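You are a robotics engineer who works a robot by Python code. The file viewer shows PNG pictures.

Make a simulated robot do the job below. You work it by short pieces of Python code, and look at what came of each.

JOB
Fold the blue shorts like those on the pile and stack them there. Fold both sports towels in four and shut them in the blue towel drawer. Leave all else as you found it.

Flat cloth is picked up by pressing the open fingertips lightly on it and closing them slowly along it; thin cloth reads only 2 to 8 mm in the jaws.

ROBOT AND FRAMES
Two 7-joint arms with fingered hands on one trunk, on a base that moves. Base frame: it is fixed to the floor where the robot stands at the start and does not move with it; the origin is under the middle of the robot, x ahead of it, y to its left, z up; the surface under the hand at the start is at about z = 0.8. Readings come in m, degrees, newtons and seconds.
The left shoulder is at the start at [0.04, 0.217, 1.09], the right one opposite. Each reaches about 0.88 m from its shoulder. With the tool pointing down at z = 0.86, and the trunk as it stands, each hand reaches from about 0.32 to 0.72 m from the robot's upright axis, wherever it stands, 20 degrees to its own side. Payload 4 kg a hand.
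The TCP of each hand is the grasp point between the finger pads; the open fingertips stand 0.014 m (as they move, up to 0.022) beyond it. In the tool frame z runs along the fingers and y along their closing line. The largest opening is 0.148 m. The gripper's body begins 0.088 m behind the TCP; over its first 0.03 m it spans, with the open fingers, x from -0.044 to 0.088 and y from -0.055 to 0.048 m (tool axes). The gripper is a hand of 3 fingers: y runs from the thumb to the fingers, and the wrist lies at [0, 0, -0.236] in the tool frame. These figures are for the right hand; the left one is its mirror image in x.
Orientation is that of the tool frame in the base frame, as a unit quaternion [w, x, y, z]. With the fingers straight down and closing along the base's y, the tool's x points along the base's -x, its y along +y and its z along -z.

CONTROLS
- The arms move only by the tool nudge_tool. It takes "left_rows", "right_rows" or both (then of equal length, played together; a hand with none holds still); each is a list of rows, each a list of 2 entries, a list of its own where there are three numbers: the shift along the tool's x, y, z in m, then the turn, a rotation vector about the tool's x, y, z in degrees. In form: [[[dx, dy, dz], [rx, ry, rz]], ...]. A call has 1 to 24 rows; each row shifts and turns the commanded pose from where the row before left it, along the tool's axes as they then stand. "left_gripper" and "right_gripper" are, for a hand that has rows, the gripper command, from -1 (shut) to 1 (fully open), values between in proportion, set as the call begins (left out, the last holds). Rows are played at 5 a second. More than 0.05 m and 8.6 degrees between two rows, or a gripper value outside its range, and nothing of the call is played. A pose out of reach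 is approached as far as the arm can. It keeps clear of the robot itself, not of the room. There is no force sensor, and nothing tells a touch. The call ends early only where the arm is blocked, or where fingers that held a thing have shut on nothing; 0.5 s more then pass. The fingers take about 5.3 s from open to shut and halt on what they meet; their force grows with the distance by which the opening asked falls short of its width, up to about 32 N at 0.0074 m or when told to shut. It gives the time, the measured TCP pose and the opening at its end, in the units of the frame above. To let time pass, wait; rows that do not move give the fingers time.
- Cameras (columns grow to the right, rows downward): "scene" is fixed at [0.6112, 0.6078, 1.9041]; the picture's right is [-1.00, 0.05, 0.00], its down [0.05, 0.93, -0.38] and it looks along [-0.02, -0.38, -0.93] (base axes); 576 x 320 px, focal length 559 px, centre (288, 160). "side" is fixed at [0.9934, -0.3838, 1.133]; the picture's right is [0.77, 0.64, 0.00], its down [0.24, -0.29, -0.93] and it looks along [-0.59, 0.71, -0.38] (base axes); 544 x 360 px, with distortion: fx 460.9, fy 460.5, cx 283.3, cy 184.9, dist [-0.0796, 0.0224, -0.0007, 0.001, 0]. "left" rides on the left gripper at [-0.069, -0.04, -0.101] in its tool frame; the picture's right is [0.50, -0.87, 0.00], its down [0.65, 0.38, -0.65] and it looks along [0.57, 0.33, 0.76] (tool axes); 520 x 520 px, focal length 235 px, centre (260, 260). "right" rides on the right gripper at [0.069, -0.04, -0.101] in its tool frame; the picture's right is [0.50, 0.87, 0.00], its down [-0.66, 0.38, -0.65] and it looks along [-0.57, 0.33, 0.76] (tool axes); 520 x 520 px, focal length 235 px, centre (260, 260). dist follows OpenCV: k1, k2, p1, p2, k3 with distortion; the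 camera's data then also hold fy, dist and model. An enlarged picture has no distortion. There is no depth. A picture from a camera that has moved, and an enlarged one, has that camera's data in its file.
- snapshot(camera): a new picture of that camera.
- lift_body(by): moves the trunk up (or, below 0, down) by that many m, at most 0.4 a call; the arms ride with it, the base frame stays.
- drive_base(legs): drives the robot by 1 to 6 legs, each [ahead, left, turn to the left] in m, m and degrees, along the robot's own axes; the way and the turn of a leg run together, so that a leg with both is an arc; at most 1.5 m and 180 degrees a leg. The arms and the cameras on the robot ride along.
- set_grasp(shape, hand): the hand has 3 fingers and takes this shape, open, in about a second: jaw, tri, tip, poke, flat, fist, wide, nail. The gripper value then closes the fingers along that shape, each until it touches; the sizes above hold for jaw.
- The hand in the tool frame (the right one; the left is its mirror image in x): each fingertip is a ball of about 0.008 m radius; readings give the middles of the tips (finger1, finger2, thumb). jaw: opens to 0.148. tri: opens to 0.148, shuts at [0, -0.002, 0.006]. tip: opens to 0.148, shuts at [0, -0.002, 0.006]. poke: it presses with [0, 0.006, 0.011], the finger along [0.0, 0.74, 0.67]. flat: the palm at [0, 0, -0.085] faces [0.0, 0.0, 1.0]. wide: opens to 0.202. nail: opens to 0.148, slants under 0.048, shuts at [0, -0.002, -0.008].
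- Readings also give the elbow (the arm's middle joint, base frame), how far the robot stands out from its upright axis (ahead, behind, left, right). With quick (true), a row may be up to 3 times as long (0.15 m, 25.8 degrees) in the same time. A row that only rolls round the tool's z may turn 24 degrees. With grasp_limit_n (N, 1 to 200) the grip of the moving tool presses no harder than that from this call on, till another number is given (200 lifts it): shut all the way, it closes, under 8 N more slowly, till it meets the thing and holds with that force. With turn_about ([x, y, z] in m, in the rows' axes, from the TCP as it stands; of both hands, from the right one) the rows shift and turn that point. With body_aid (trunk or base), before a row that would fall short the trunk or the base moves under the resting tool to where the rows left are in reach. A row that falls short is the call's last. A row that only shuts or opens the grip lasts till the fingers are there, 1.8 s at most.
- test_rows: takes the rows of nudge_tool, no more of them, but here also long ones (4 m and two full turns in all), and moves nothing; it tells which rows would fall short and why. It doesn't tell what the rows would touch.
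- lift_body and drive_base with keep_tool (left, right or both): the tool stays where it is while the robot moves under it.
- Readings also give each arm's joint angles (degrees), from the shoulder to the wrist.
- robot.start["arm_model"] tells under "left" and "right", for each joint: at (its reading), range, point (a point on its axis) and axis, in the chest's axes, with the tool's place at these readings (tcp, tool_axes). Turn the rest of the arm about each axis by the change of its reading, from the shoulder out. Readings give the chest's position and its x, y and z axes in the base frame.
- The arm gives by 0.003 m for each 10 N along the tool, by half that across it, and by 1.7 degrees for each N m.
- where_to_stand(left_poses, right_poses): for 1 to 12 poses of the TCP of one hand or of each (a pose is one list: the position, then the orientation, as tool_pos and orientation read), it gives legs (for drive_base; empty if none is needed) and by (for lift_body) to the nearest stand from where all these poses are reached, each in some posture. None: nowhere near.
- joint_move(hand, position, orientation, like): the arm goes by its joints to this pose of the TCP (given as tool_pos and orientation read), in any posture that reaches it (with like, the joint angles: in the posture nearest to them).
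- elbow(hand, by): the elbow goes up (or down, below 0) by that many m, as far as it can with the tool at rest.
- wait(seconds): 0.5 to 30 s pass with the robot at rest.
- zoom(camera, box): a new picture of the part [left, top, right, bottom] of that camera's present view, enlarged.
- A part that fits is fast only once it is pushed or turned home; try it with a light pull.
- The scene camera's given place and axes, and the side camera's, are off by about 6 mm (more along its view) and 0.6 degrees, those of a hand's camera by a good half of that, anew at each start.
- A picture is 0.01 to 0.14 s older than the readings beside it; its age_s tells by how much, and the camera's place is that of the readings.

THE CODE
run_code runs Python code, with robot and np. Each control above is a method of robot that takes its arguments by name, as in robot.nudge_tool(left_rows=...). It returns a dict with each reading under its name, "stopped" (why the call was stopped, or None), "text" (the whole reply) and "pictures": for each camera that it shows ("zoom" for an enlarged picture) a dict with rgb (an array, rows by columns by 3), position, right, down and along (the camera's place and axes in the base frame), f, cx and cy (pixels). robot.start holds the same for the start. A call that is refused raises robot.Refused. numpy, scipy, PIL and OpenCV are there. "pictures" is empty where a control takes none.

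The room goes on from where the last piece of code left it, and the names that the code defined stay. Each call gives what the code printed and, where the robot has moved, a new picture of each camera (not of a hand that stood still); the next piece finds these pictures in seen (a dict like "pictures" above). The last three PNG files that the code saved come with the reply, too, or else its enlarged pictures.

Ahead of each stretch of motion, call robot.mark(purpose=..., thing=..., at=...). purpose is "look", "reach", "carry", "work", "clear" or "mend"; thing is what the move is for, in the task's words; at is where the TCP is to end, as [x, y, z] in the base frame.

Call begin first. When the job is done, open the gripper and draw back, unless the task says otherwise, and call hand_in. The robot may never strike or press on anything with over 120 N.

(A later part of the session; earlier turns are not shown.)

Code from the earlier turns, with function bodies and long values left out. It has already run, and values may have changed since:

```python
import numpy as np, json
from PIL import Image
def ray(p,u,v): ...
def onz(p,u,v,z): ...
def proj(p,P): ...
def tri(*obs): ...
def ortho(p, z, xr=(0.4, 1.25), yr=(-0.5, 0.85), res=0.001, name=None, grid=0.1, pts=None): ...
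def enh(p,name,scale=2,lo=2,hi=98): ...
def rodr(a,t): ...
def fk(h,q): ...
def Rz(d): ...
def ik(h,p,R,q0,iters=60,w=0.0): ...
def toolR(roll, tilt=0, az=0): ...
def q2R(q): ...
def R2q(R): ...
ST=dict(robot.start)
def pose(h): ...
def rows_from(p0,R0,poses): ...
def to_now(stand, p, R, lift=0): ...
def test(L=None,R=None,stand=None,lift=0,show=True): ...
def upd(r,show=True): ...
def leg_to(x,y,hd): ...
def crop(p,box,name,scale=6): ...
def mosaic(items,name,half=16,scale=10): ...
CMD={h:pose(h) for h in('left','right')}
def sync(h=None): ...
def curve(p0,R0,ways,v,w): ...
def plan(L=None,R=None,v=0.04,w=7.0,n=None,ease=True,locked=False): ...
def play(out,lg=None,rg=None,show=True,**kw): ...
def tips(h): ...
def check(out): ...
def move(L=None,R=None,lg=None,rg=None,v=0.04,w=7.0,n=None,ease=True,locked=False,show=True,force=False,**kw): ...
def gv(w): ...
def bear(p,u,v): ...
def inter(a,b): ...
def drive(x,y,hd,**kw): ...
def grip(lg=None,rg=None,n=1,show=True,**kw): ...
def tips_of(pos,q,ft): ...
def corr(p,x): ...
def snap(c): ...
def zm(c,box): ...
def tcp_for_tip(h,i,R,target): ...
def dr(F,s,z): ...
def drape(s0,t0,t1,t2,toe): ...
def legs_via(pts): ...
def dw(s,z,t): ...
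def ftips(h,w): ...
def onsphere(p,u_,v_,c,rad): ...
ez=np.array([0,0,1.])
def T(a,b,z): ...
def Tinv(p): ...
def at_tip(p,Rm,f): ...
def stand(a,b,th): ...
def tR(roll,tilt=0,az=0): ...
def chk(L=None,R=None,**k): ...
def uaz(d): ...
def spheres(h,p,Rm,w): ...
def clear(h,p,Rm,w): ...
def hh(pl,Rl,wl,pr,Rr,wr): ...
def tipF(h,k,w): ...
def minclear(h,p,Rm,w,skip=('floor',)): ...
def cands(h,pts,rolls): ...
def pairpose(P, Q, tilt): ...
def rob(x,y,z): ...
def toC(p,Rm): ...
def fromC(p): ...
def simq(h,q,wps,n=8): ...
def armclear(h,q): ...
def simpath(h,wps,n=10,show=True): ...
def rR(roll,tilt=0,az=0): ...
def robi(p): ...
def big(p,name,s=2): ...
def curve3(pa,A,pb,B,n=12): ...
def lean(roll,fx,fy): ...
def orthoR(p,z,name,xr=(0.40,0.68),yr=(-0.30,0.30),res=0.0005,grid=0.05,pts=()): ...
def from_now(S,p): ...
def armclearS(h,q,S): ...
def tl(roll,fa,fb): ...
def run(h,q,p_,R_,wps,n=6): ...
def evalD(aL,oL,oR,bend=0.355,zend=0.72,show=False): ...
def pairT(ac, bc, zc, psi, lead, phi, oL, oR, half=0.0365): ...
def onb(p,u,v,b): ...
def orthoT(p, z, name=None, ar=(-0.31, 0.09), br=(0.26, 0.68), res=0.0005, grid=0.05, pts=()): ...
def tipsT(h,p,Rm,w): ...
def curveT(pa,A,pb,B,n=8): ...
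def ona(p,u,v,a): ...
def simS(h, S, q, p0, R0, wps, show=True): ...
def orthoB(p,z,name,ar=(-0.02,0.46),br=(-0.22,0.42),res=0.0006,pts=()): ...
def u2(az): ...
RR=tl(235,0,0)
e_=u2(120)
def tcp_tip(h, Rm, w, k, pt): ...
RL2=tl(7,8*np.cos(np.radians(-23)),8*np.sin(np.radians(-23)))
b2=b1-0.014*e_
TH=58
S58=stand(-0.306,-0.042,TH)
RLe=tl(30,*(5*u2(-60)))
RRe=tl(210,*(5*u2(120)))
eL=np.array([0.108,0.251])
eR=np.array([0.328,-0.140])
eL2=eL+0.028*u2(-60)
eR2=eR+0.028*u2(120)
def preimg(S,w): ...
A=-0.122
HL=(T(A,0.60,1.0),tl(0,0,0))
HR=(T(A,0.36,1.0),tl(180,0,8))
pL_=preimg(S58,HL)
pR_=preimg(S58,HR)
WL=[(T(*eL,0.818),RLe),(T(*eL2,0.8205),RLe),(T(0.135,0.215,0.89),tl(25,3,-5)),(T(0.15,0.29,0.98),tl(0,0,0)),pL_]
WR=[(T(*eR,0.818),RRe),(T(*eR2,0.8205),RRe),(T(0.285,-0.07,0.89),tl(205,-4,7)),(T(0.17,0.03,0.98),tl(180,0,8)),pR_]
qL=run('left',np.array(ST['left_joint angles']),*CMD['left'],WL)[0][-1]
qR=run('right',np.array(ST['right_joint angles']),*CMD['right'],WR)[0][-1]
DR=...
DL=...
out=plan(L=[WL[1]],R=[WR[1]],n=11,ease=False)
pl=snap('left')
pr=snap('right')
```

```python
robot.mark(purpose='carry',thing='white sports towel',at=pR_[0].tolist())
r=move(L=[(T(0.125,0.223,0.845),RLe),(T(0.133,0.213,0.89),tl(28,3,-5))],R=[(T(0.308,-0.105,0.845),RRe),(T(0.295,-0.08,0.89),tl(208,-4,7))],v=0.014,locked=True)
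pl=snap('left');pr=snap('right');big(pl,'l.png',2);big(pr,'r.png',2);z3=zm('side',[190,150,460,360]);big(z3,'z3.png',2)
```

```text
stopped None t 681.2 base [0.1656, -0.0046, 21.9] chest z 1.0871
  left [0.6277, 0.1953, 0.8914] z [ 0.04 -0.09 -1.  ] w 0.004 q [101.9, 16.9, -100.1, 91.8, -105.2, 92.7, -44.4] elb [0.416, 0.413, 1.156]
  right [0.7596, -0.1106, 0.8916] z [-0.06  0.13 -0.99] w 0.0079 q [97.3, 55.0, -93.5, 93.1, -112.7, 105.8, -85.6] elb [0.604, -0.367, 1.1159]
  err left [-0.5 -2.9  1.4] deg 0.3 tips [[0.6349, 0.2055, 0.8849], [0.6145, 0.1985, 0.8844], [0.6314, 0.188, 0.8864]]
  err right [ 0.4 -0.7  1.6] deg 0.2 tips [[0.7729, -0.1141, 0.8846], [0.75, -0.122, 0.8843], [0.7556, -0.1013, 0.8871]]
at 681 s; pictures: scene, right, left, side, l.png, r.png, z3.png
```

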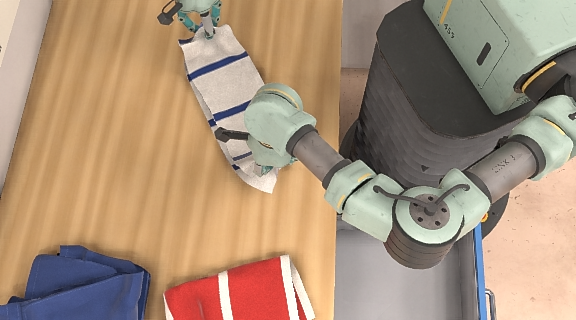

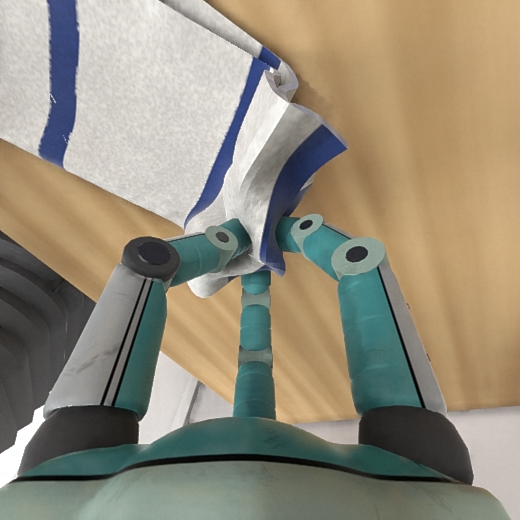

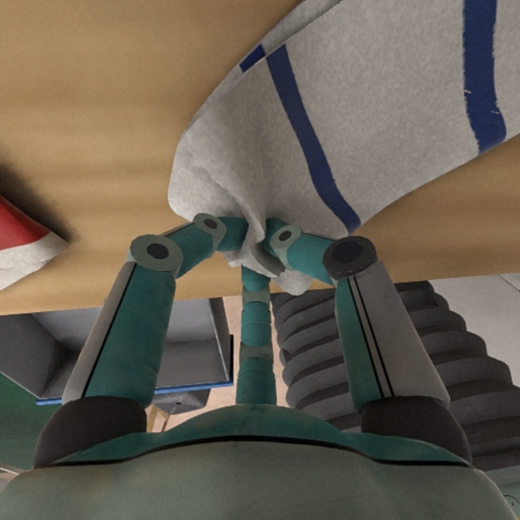

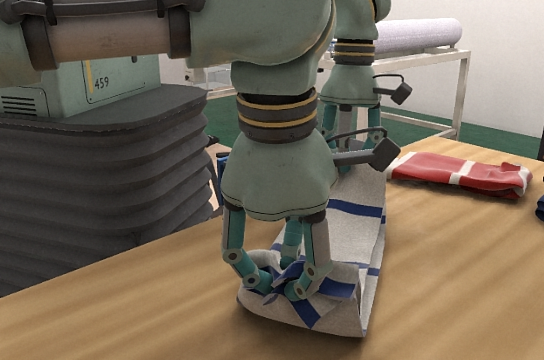

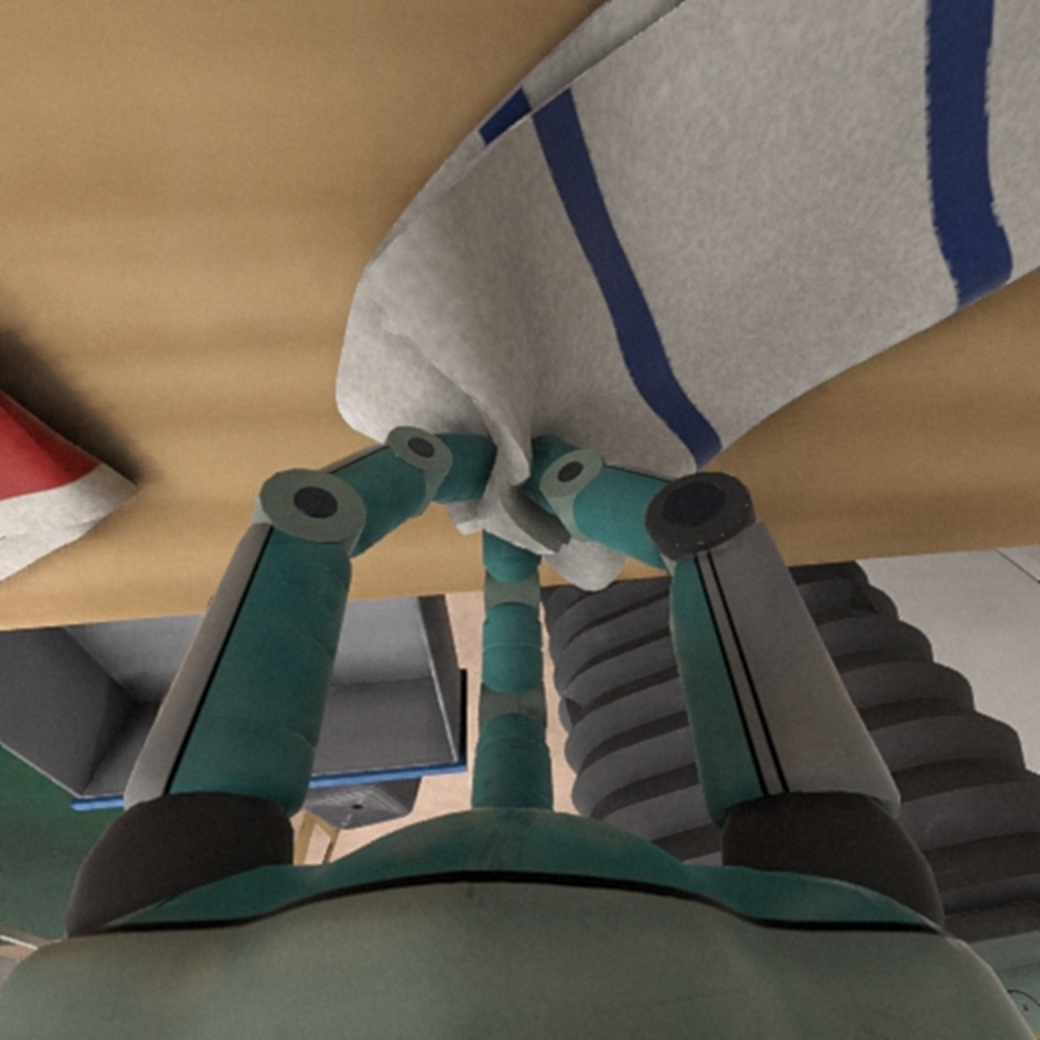

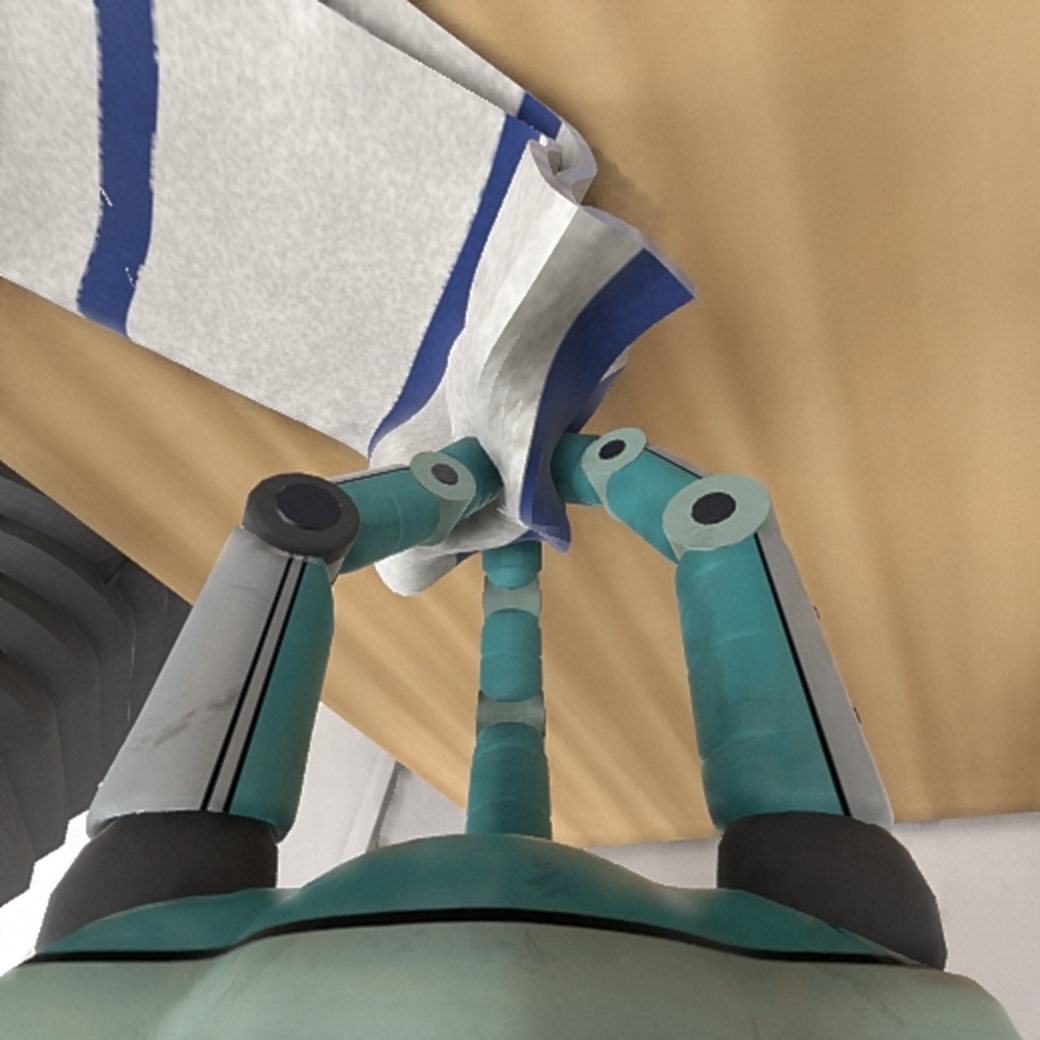

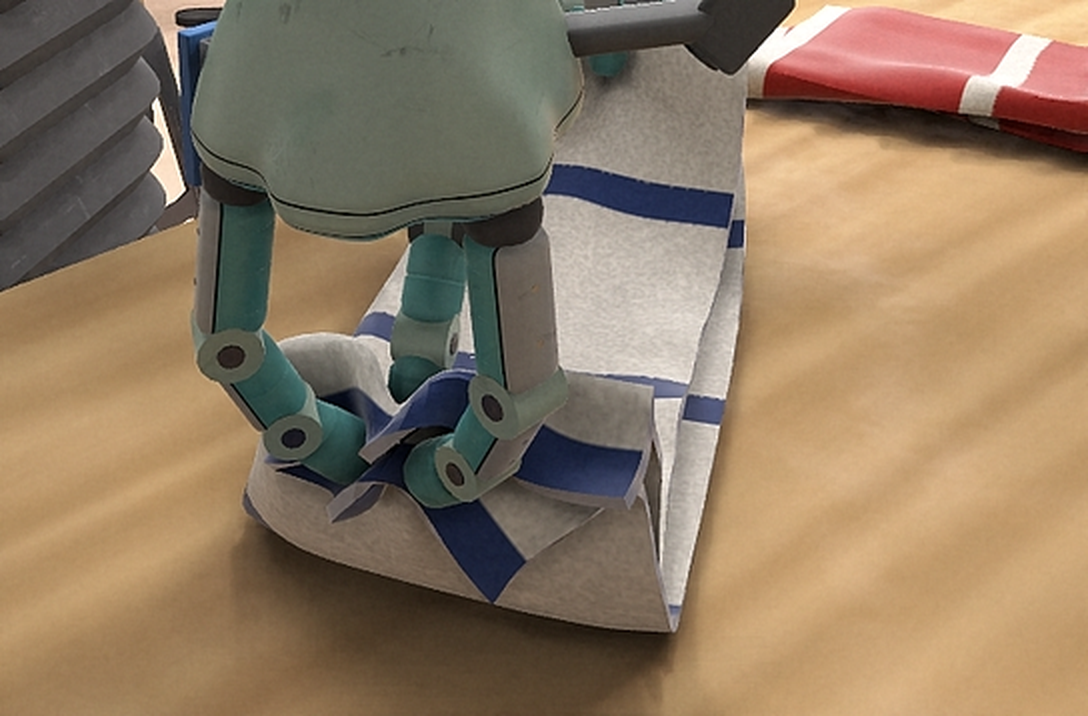

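```python
HL=(T(A,0.595,1.0),tl(8,0,12));HR=(T(A,0.35,1.0),tl(180,0,8))
pL_=preimg(S58,HL);pR_=preimg(S58,HR)
WL=[(T(0.14,0.235,0.96),tl(22,2,-3)),(T(0.158,0.33,1.0),tl(0,2,4)),pL_];WR=[(T(0.26,-0.02,0.96),tl(202,-3,7)),(T(0.145,0.075,1.0),tl(178,0,8)),pR_]
print(simpath('left',WL),simpath('right',WR))
r=move(L=WL,R=WR,v=0.024,w=5,locked=True)
ps=snap('scene');big(ps,'s.png',2);pd=snap('side');big(pd,'d.png',2)
```

```text
left [109.0, 16.0, -101.0, 84.0, -101.0, 100.0, -61.0] 0.0 elbow [-0.106, 0.394, 1.202]
   left [115.0, 17.0, -109.0, 71.0, -101.0, 106.0, -102.0] 0.0001 elbow [-0.119, 0.391, 1.233]
   left [115.0, 20.0, -114.0, 64.0, -104.0, 101.0, -132.0] 0.0001 elbow [-0.13, 0.405, 1.229]
  min clear {'table': 0.272, 'front': 0.326, 'near': 0.311, 'far': 0.393, 'wall': 0.73}
   right [103.0, 47.0, -91.0, 95.0, -113.0, 113.0, -72.0] 0.0002 elbow [0.18, -0.309, 1.149]
   right [103.0, 34.0, -80.0, 108.0, -115.0, 116.0, -22.0] 0.0 elbow [0.189, -0.225, 1.166]
   right [102.0, 7.0, -78.0, 99.0, -124.0, 120.0, 20.0] 0.0 elbow [0.154, -0.063, 1.172]
  min clear {'table': 0.248, 'front': 0.505, 'near': 0.416, 'far': 0.6, 'wall': 0.14}
0.272 0.14
stopped None t 686.3 base [0.1656, -0.0046, 21.9] chest z 1.087
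  left [0.6891, 0.3991, 1.0022] z [ 0.12  0.17 -0.98] w 0.004 q [116.6, 19.3, -114.8, 65.6, -103.9, 100.8, -130.1] elb [0.383, 0.417, 1.235]
  right [0.5458, 0.2036, 1.0009] z [ 0.08  0.12 -0.99] w 0.0076 q [102.9, 8.2, -77.8, 100.7, -123.0, 120.0, 21.3] elb [0.62, -0.081, 1.176]
  err left [-0.5 -2.6  2.2] deg 0.2 tips [[0.701, 0.4042, 0.9987], [0.6803, 0.4131, 0.9964], [0.6869, 0.3932, 0.995]]
  err right [ 0.6 -0.1  0.9] deg 0.3 tips [[0.5547, 0.1925, 0.9938], [0.5333, 0.2031, 0.9943], [0.5516, 0.2119, 0.9964]]
at 687 s; pictures: scene, right, left, side, s.png, d.png
```

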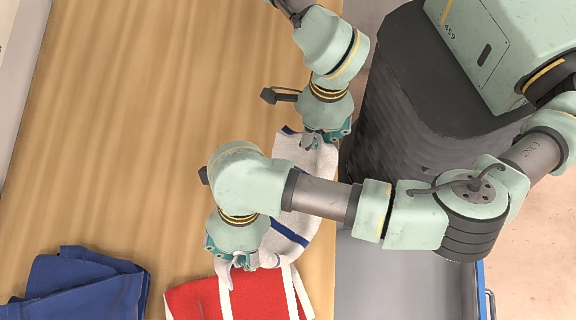

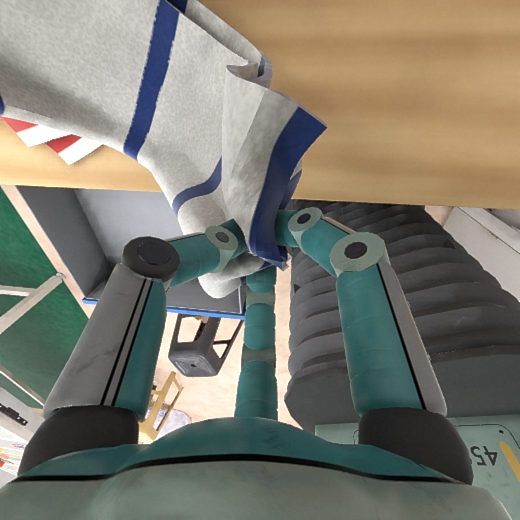

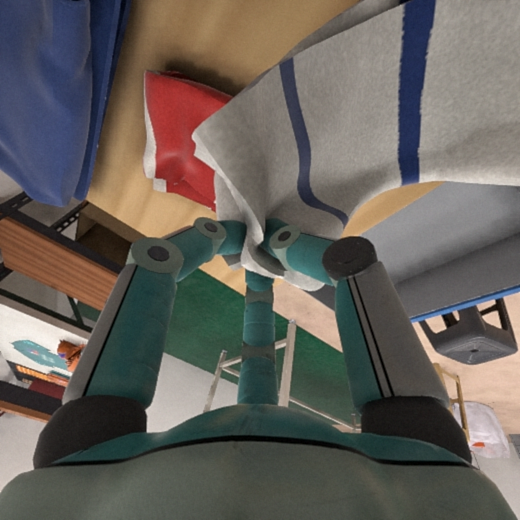

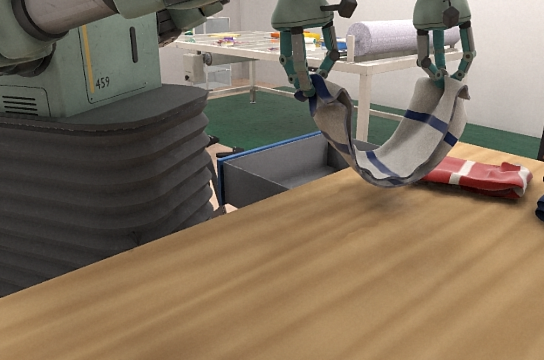

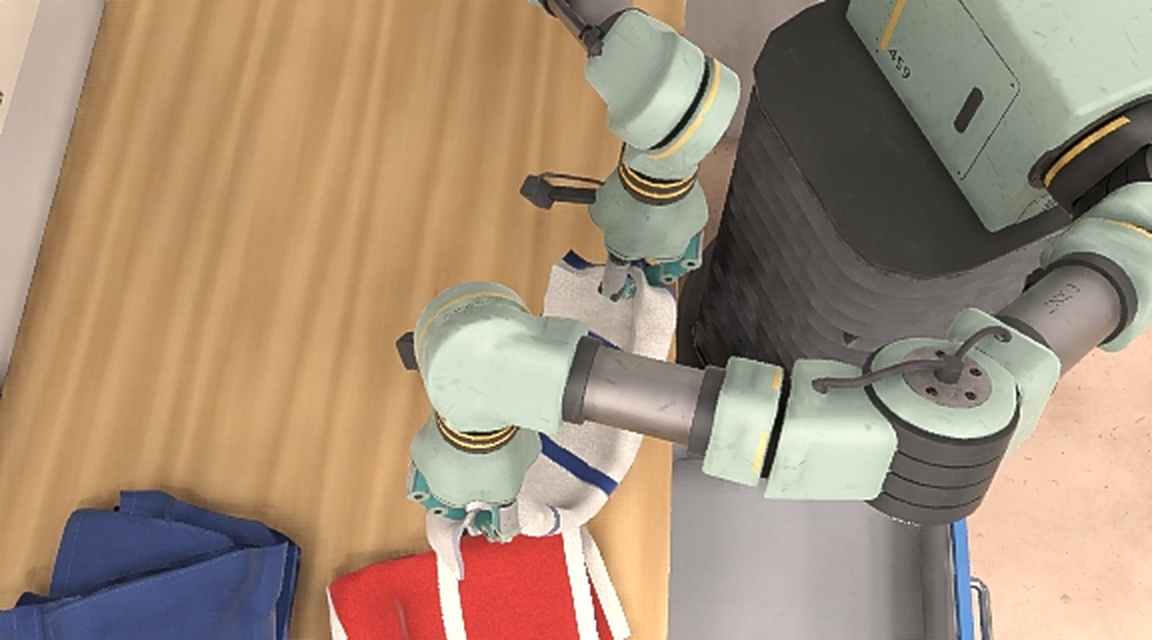

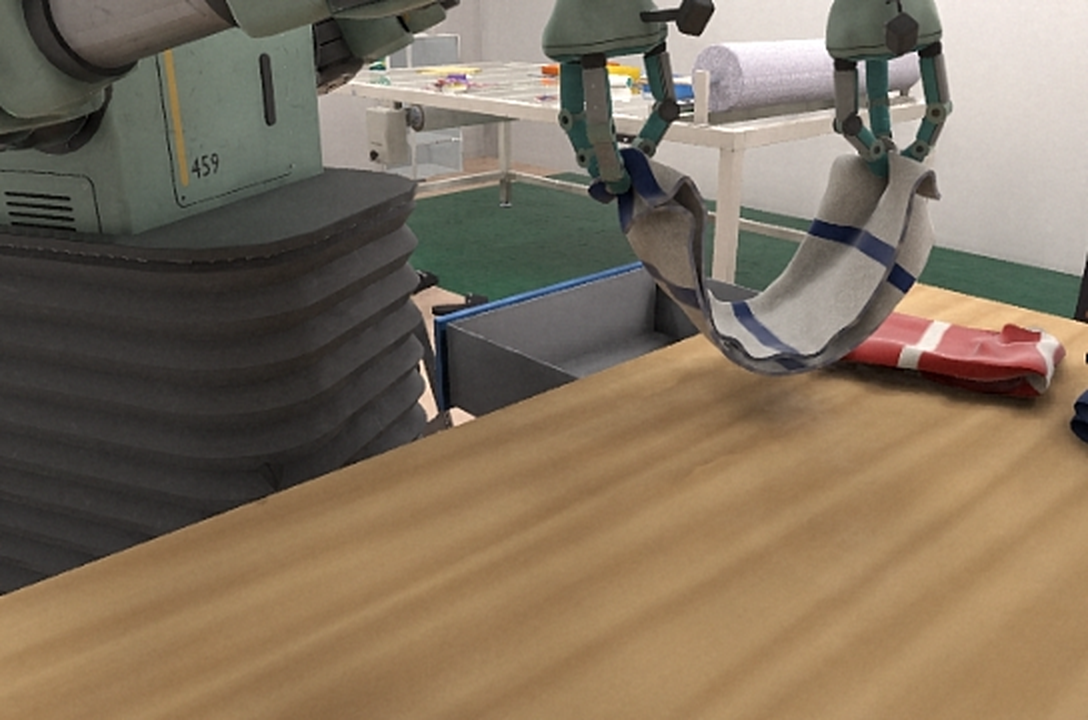

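```python
import inspect
s=snap('scene');sd=snap('side')
Image.fromarray(s['rgb']).resize((1152,640),Image.LANCZOS).save('a.png')
Image.fromarray(sd['rgb']).resize((1088,720),Image.LANCZOS).save('b.png')
for h in('left','right'):
    print(h,Tinv(pose(h)[0]).round(3),ST[h+'_joint angles'],ST[h+'_opening'] if h+'_opening' in ST else '')
print([k for k in ST])
```

```text
left [0.173 0.419 1.002] [116.6, 19.3, -114.8, 65.6, -103.9, 100.8, -130.1] 
right [0.05  0.21  1.001] [102.9, 8.2, -77.8, 100.7, -123.0, 120.0, 21.3] 
['stopped', 'text', 't', 'left_tool_pos', 'left_orientation', 'left_width', 'left_shape', 'left_fingertips', 'left_joint angles', 'left_elbow', 'right_tool_pos', 'right_orientation', 'right_width', 'right_shape', 'right_fingertips', 'right_joint angles', 'right_elbow', 'trunk travel left (down, up)', 'robot x, y, heading', 'stands out', 'chest position', 'chest axes', 'pictures', 'arm_model', "left joints allow a turn about the tool's z of", "right joints allow a turn about the tool's z of", 'stopped in row 1 (left hand)', 'stopped in row 5 (left hand)', 'stopped in row 19 (right hand)', 'right hand out of reach, approached as far as the arm can']
at 687 s; pictures: a.png, b.png
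```

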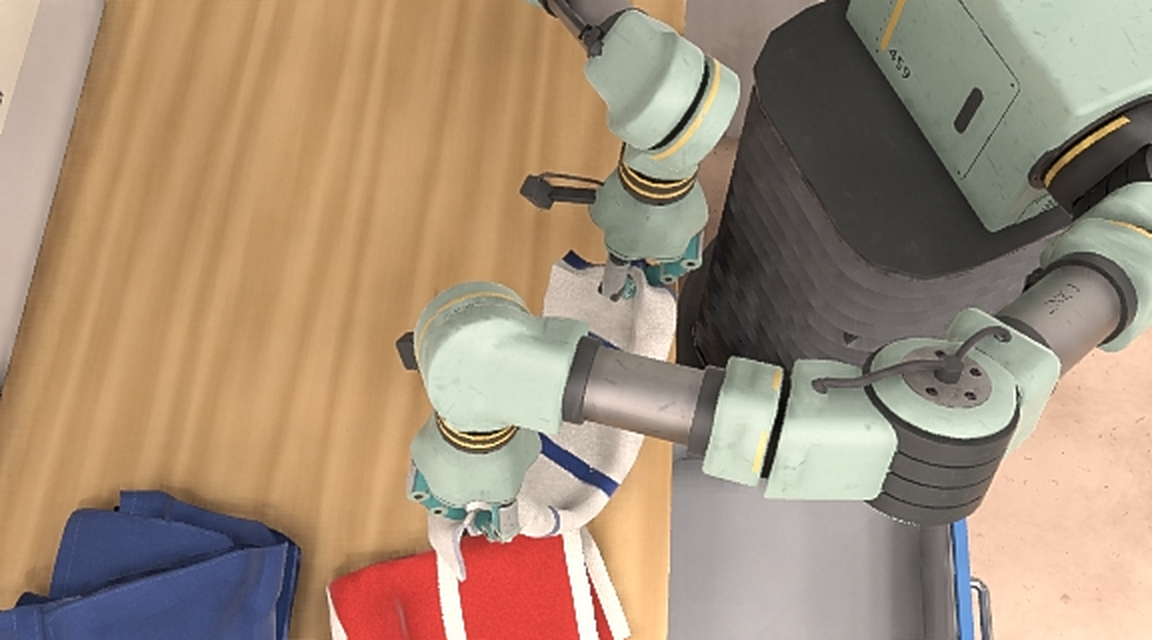

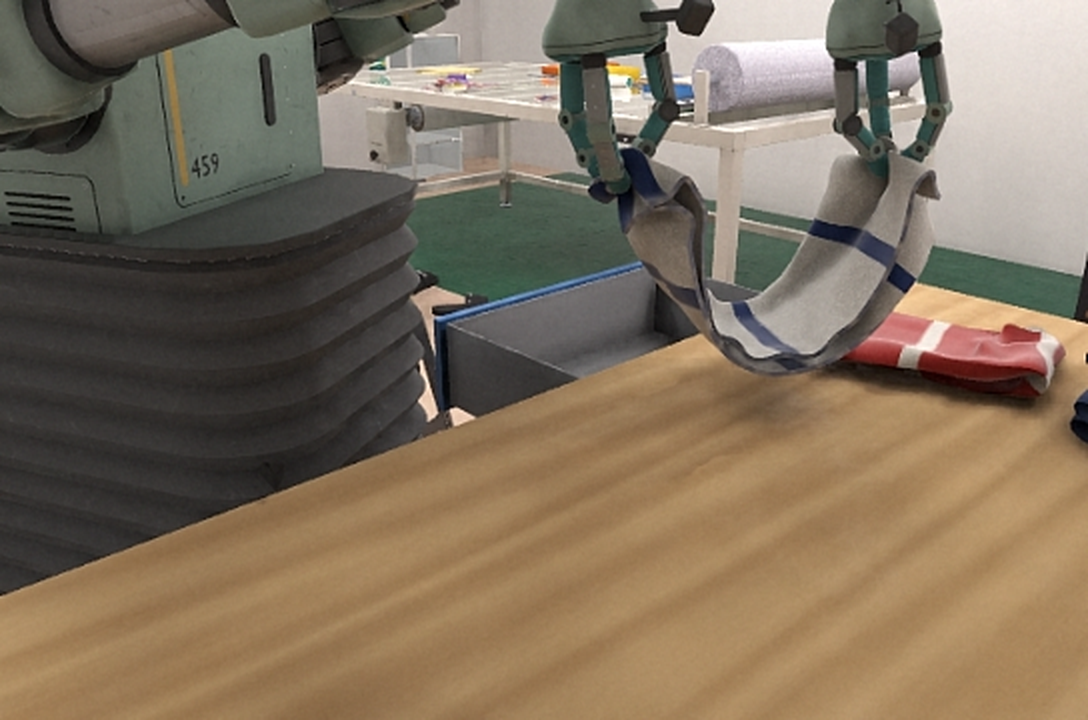

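```python
A=-0.122
robot.mark(purpose='carry',thing='white sports towel',at=[float(x) for x in T(A,0.35,1.0)])
r=drive(*S58)
for h in('left','right'): print(h,Tinv(pose(h)[0]).round(3))
s=snap('scene');sd=snap('side')
Image.fromarray(s['rgb']).resize((1152,640),Image.LANCZOS).save('a.png')
Image.fromarray(sd['rgb']).resize((1088,720),Image.LANCZOS).save('b.png')
```

```text
stopped None t 689.4 base [0.1665, -0.0126, 52.3] chest z 1.087
  left [0.4138, 0.6017, 1.0019] z [ 0.02  0.21 -0.98] w 0.0036 q [116.6, 19.3, -114.8, 65.7, -103.9, 100.8, -130.1] elb [0.139, 0.464, 1.235]
  right [0.3879, 0.3606, 1.0007] z [ 0.01  0.14 -0.99] w 0.0076 q [103.0, 8.1, -77.9, 100.5, -122.9, 120.1, 21.3] elb [0.595, 0.152, 1.176]
left [-0.122  0.592  1.002]
right [-0.123  0.35   1.001]
at 690 s; pictures: scene, right, left, side, a.png, b.png
```

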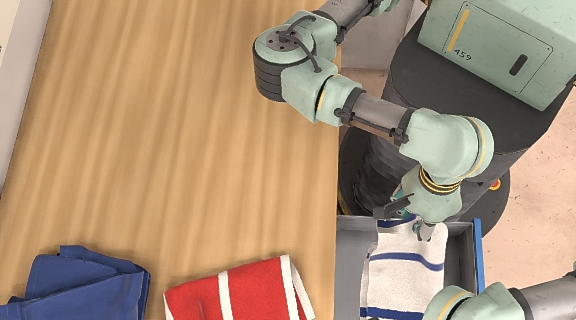

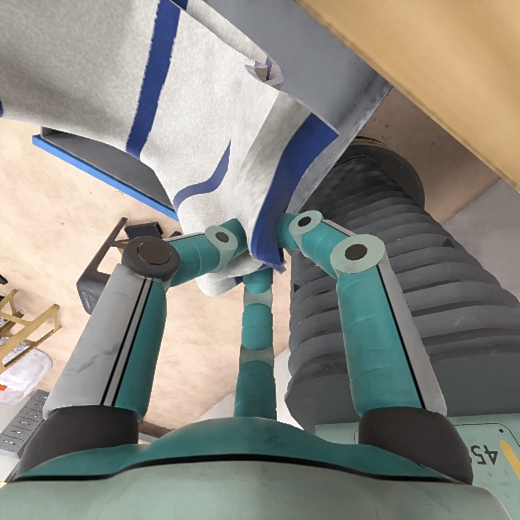

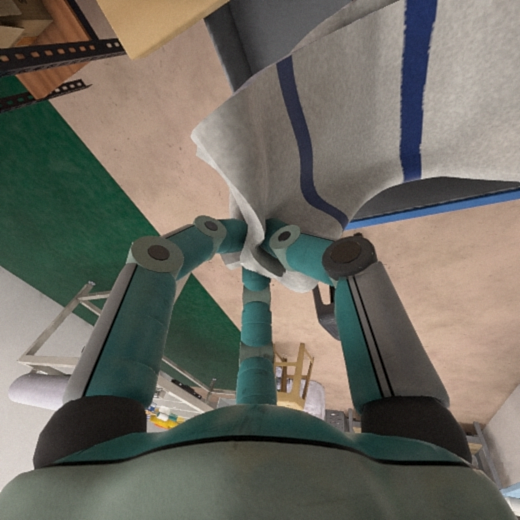

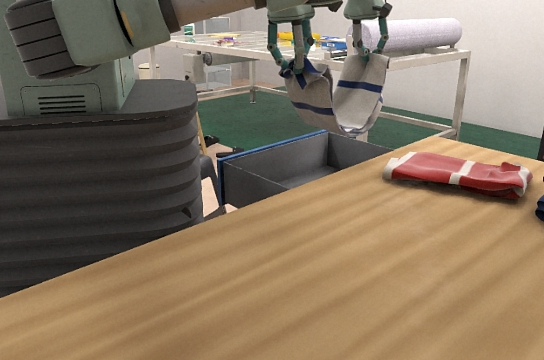

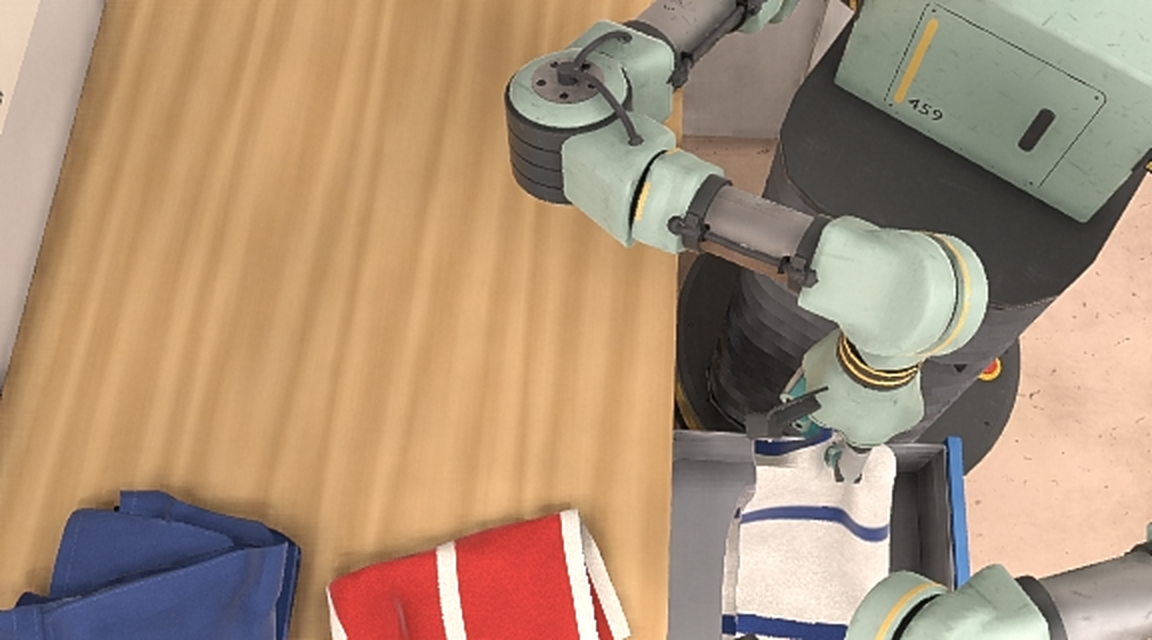

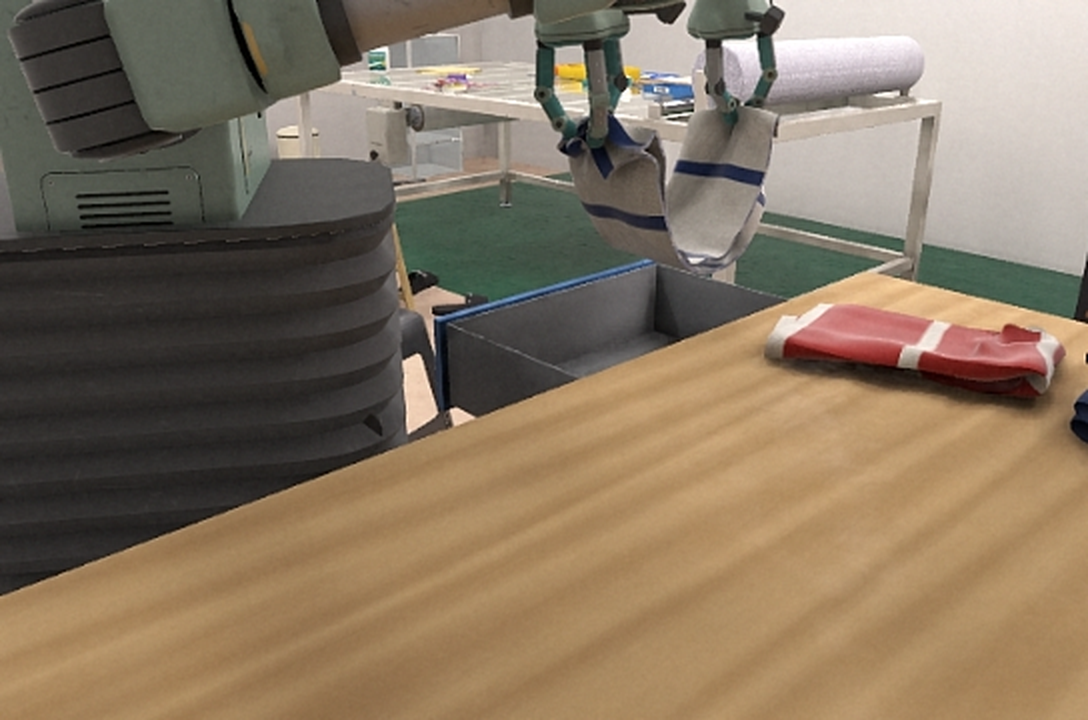

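```python
z=zm('side',[255,30,405,150]);Image.fromarray(z['rgb']).resize((1088,870),Image.LANCZOS).save('a.png')
z2=zm('scene',[330,190,500,320]);Image.fromarray(z2['rgb']).resize((1020,780),Image.LANCZOS).save('b.png')
Rw=[(T(A,0.365,0.86),tl(180,0,10)),(T(A,0.368,0.76),tl(180,0,13)),(T(A,0.372,0.70),tl(180,0,14))]
Lw=[(T(A,0.585,0.95),tl(7,0,10)),(T(A,0.575,0.905),tl(6,0,8)),(T(A,0.57,0.885),tl(5,0,6))]
print(simpath('right',Rw),simpath('left',Lw))
for (pr,Rr),(pl,Rl) in zip(Rw,Lw): print(clear('right',pr,Rr,0.006),hh(pl,Rl,0.004,pr,Rr,0.006))
print(clear('right',*Rw[-1],0.05))
```

```text
right [87.0, 8.0, -86.0, 104.0, -136.0, 109.0, 28.0] 0.0 elbow [0.112, 0.172, 1.073]
   right [77.0, 9.0, -92.0, 103.0, -146.0, 100.0, 32.0] 0.0002 elbow [0.111, 0.161, 1.001]
   right [70.0, 9.0, -95.0, 99.0, -151.0, 94.0, 33.0] 0.0001 elbow [0.102, 0.151, 0.96]
  min clear {'table': 0.092, 'front': 0.163, 'near': 0.106, 'far': 0.311, 'wall': 0.562}
   left [111.0, 21.0, -114.0, 68.0, -104.0, 96.0, -127.0] 0.0001 elbow [-0.38, 0.44, 1.203]
   left [107.0, 22.0, -114.0, 71.0, -105.0, 93.0, -124.0] 0.0001 elbow [-0.382, 0.448, 1.178]
   left [105.0, 22.0, -113.0, 70.0, -104.0, 92.0, -125.0] 0.0 elbow [-0.381, 0.451, 1.165]
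  min clear {'table': 0.282, 'front': 0.322, 'near': 0.351, 'far': 0.307, 'wall': 0.826}
0.092 0.282
{'table': '0.110 dip', 'front': '0.157 dip', 'near': '0.108 tip', 'far': '0.268 kn', 'floor': '0.180 tip'} (0.12, 'cam', 'cam')
{'table': '0.067 cam', 'front': '0.111 kn', 'near': '0.050 kn', 'far': '0.235 kn', 'floor': '0.080 tip'} (0.132, 'kn', 'base')
{'table': '0.028 cam', 'front': '0.110 kn', 'near': '0.025 palm', 'far': '0.229 kn', 'floor': '0.020 tip'} (0.136, 'base', 'wrist')
{'table': '0.028 cam', 'front': '0.100 kn', 'near': '0.025 palm', 'far': '0.218 kn', 'floor': '0.017 tip'}
at 690 s; pictures: a.png, b.png
```

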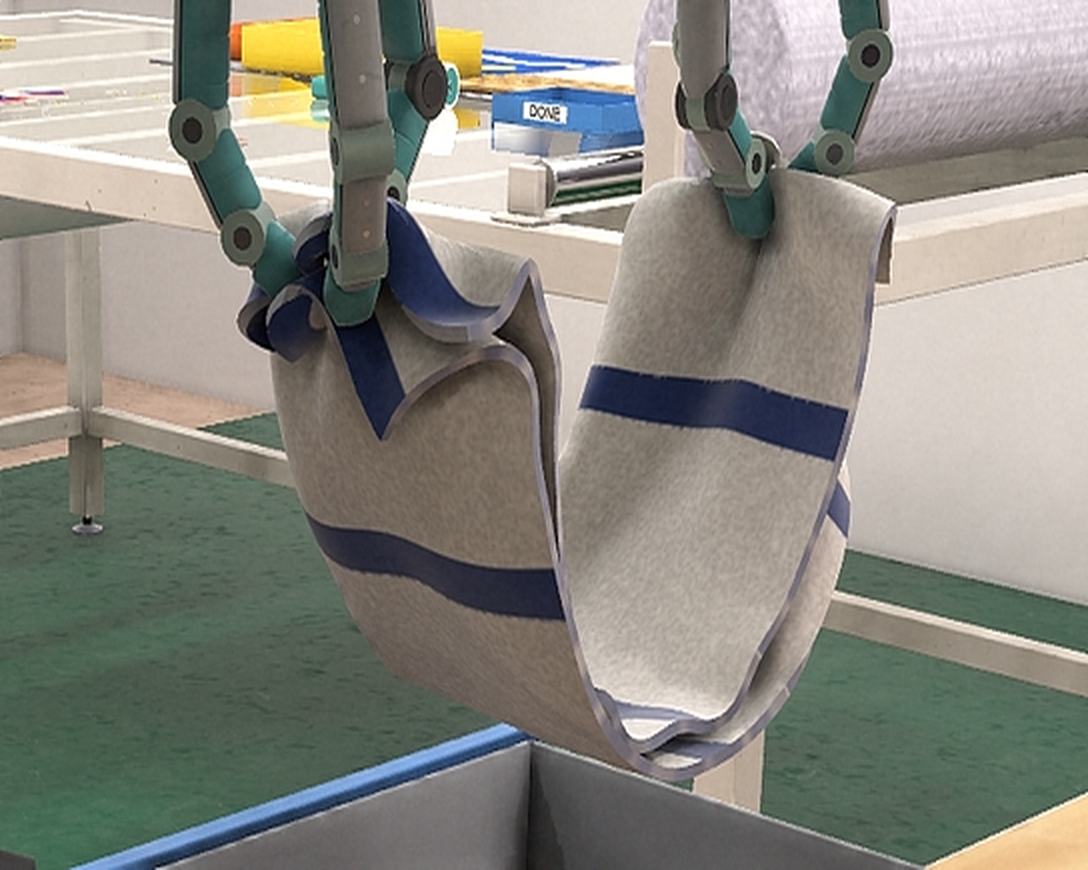

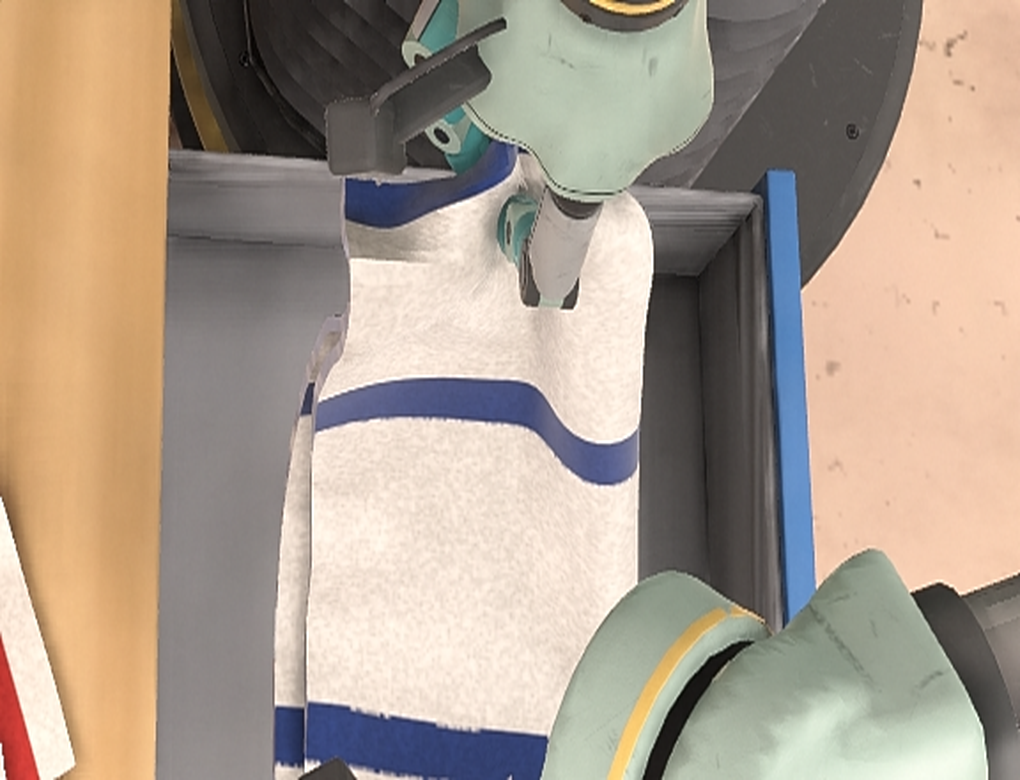

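```python
Rw=[(T(A,0.363,0.87),tl(180,0,10)),(T(A,0.368,0.755),tl(180,0,13)),(T(A,0.37,0.718),tl(180,0,14)),(T(A,0.389,0.697),tl(180,0,14)),(T(A,0.408,0.689),tl(180,0,14))]
Lw=[(T(A,0.596,0.995),tl(8,0,12)),(T(A,0.60,0.98),tl(7,0,12)),(T(A,0.60,0.96),tl(6,0,12)),(T(A,0.613,0.945),tl(5,0,12)),(T(A,0.625,0.94),tl(5,0,12))]
Lf=[(T(A,0.62,0.88),tl(3,0,12)),(T(A,0.56,0.86),tl(2,0,20)),(T(A,0.48,0.80),tl(0,0,30)),(T(A,0.43,0.745),tl(0,0,35)),(T(A,0.405,0.715),tl(0,0,35))]
print(simpath('right',Rw),simpath('left',Lw+Lf))
for (pr,Rr),(pl,Rl) in zip(Rw,Lw): print(clear('right',pr,Rr,0.006),hh(pl,Rl,0.004,pr,Rr,0.006))
for (pl,Rl) in Lf: print(clear('left',pl,Rl,0.006))
print(clear('left',*Lf[-1],0.05))
```

```text
right [88.0, 9.0, -85.0, 104.0, -135.0, 110.0, 28.0] 0.0003 elbow [0.113, 0.172, 1.08]
   right [76.0, 9.0, -92.0, 103.0, -147.0, 100.0, 32.0] 0.0003 elbow [0.11, 0.16, 0.998]
   right [72.0, 9.0, -94.0, 101.0, -150.0, 96.0, 33.0] 0.0001 elbow [0.106, 0.153, 0.972]
   right [70.0, 7.0, -94.0, 94.0, -150.0, 93.0, 31.0] 0.0001 elbow [0.093, 0.157, 0.959]
   right [69.0, 5.0, -94.0, 89.0, -149.0, 91.0, 28.0] 0.0001 elbow [0.082, 0.163, 0.956]
  min clear {'table': 0.086, 'front': 0.156, 'near': 0.106, 'far': 0.273, 'wall': 0.563}
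   left [115.0, 19.0, -115.0, 64.0, -104.0, 100.0, -131.0] 0.0 elbow [-0.376, 0.43, 1.226]
   left [114.0, 19.0, -115.0, 64.0, -104.0, 98.0, -131.0] 0.0 elbow [-0.375, 0.434, 1.217]
   left [112.0, 20.0, -115.0, 66.0, -105.0, 96.0, -130.0] 0.0001 elbow [-0.377, 0.438, 1.207]
   left [110.0, 19.0, -115.0, 62.0, -105.0, 95.0, -132.0] 0.0001 elbow [-0.372, 0.441, 1.195]
   left [109.0, 19.0, -115.0, 59.0, -105.0, 95.0, -135.0] 0.0001 elbow [-0.366, 0.441, 1.189]
   left [103.0, 20.0, -115.0, 63.0, -107.0, 89.0, -131.0] 0.0002 elbow [-0.369, 0.45, 1.156]
   left [106.0, 22.0, -117.0, 87.0, -119.0, 85.0, -105.0] 0.0001 elbow [-0.386, 0.452, 1.167]
   left [102.0, 16.0, -123.0, 106.0, -139.0, 89.0, -78.0] 0.0 elbow [-0.347, 0.444, 1.148]
   left [96.0, 8.0, -128.0, 110.0, -151.0, 96.0, -64.0] 0.0003 elbow [-0.298, 0.428, 1.109]
   left [92.0, 5.0, -130.0, 110.0, -154.0, 98.0, -60.0] 0.0001 elbow [-0.28, 0.418, 1.084]
  min clear {'table': 0.103, 'front': 0.15, 'near': 0.082, 'far': 0.292, 'wall': 0.765}
0.086 0.082
{'table': '0.116 dip', 'front': '0.162 dip', 'near': '0.115 tip', 'far': '0.274 kn', 'floor': '0.190 tip'} (0.141, 'kn', 'base')
{'table': '0.063 cam', 'front': '0.110 kn', 'near': '0.048 kn', 'far': '0.234 kn', 'floor': '0.075 tip'} (0.165, 'base', 'wrist')
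{'table': '0.036 cam', 'front': '0.110 kn', 'near': '0.034 palm', 'far': '0.231 kn', 'floor': '0.038 tip'} (0.17, 'kn', 'wrist')
{'table': '0.027 cam', 'front': '0.110 kn', 'near': '0.039 palm', 'far': '0.212 kn', 'floor': '0.017 tip'} (0.165, 'kn', 'wrist')
{'table': '0.025 cam', 'front': '0.110 kn', 'near': '0.054 palm', 'far': '0.193 kn', 'floor': '0.009 tip'} (0.159, 'kn', 'wrist')
{'table': '0.126 dip', 'front': '0.171 dip', 'near': '0.307 kn', 'far': '0.101 tip', 'floor': '0.199 tip'}
{'table': '0.114 dip', 'front': '0.160 dip', 'near': '0.239 kn', 'far': '0.111 tip', 'floor': '0.178 tip'}
{'table': '0.064 cam', 'front': '0.127 kn', 'near': '0.129 cam', 'far': '0.154 tip', 'floor': '0.116 tip'}
{'table': '0.026 cam', 'front': '0.110 kn', 'near': '0.045 cam', 'far': '0.201 tip', 'floor': '0.061 tip'}
{'table': '0.025 cam', 'front': '0.110 kn', 'near': '0.007 cam', 'far': '0.226 tip', 'floor': '0.031 tip'}
{'table': '0.025 cam', 'front': '0.100 kn', 'near': '0.007 cam', 'far': '0.217 tip', 'floor': '0.018 tip'}
at 690 s; pictures: none, as the robot has not moved
```

```python
robot.mark(purpose='carry',thing='white sports towel into the blue towel drawer',at=[float(x) for x in Rw[-1][0]])
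Rw2=Rw+[(T(A,0.408,0.689),tl(180,0,14))]
move(L=Lw,R=Rw,locked=True,v=0.022)
move(L=[(T(A,0.622,0.885),tl(3,0,12))],v=0.02)
s=zm('scene',[320,190,500,320]);Image.fromarray(s['rgb']).resize((1080,780),Image.LANCZOS).save('a.png')
pr_=snap('right');pl_=snap('left')
orthoT(pr_,0.672,'b.png');orthoT(pl_,0.672,'c.png')
```

```text
stopped None t 694.2 base [0.1666, -0.0126, 52.3] chest z 1.0872
  left [0.417, 0.6344, 0.9392] z [ 0.02  0.2  -0.98] w 0.0036 q [109.2, 19.1, -115.3, 60.4, -104.7, 94.6, -133.9] elb [0.151, 0.476, 1.193]
  right [0.3945, 0.4178, 0.6885] z [ 0.02  0.24 -0.97] w 0.0076 q [69.8, 5.5, -94.3, 89.9, -148.9, 90.7, 29.7] elb [0.573, 0.153, 0.96]
  err left [ 0.1  0.2 -0.8] deg 0.1 tips [[0.4251, 0.6432, 0.9351], [0.4043, 0.644, 0.9337], [0.4174, 0.6282, 0.9317]]
  err right [-0.1 -0.6 -0.5] deg 0.2 tips [[0.4073, 0.4114, 0.6809], [0.383, 0.4127, 0.6812], [0.3954, 0.4283, 0.685]]
stopped None t 695.6 base [0.1666, -0.0126, 52.3] chest z 1.0872
  left [0.4168, 0.6305, 0.8847] z [ 0.03  0.2  -0.98] w 0.0036 q [104.4, 20.5, -115.0, 64.0, -106.6, 88.7, -129.6] elb [0.147, 0.485, 1.163]
  right [0.3945, 0.4178, 0.6889] z [ 0.02  0.24 -0.97] w 0.0076 q [69.8, 5.5, -94.3, 90.0, -149.0, 90.7, 29.8] elb [0.574, 0.153, 0.96]
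  err left [ 0.2 -0.7 -0.3] deg 0.4 tips [[0.4252, 0.6391, 0.8806], [0.4044, 0.6405, 0.8792], [0.417, 0.6243, 0.8772]]
at 696 s; pictures: scene, right, left, side, a.png, b.png, c.png
```

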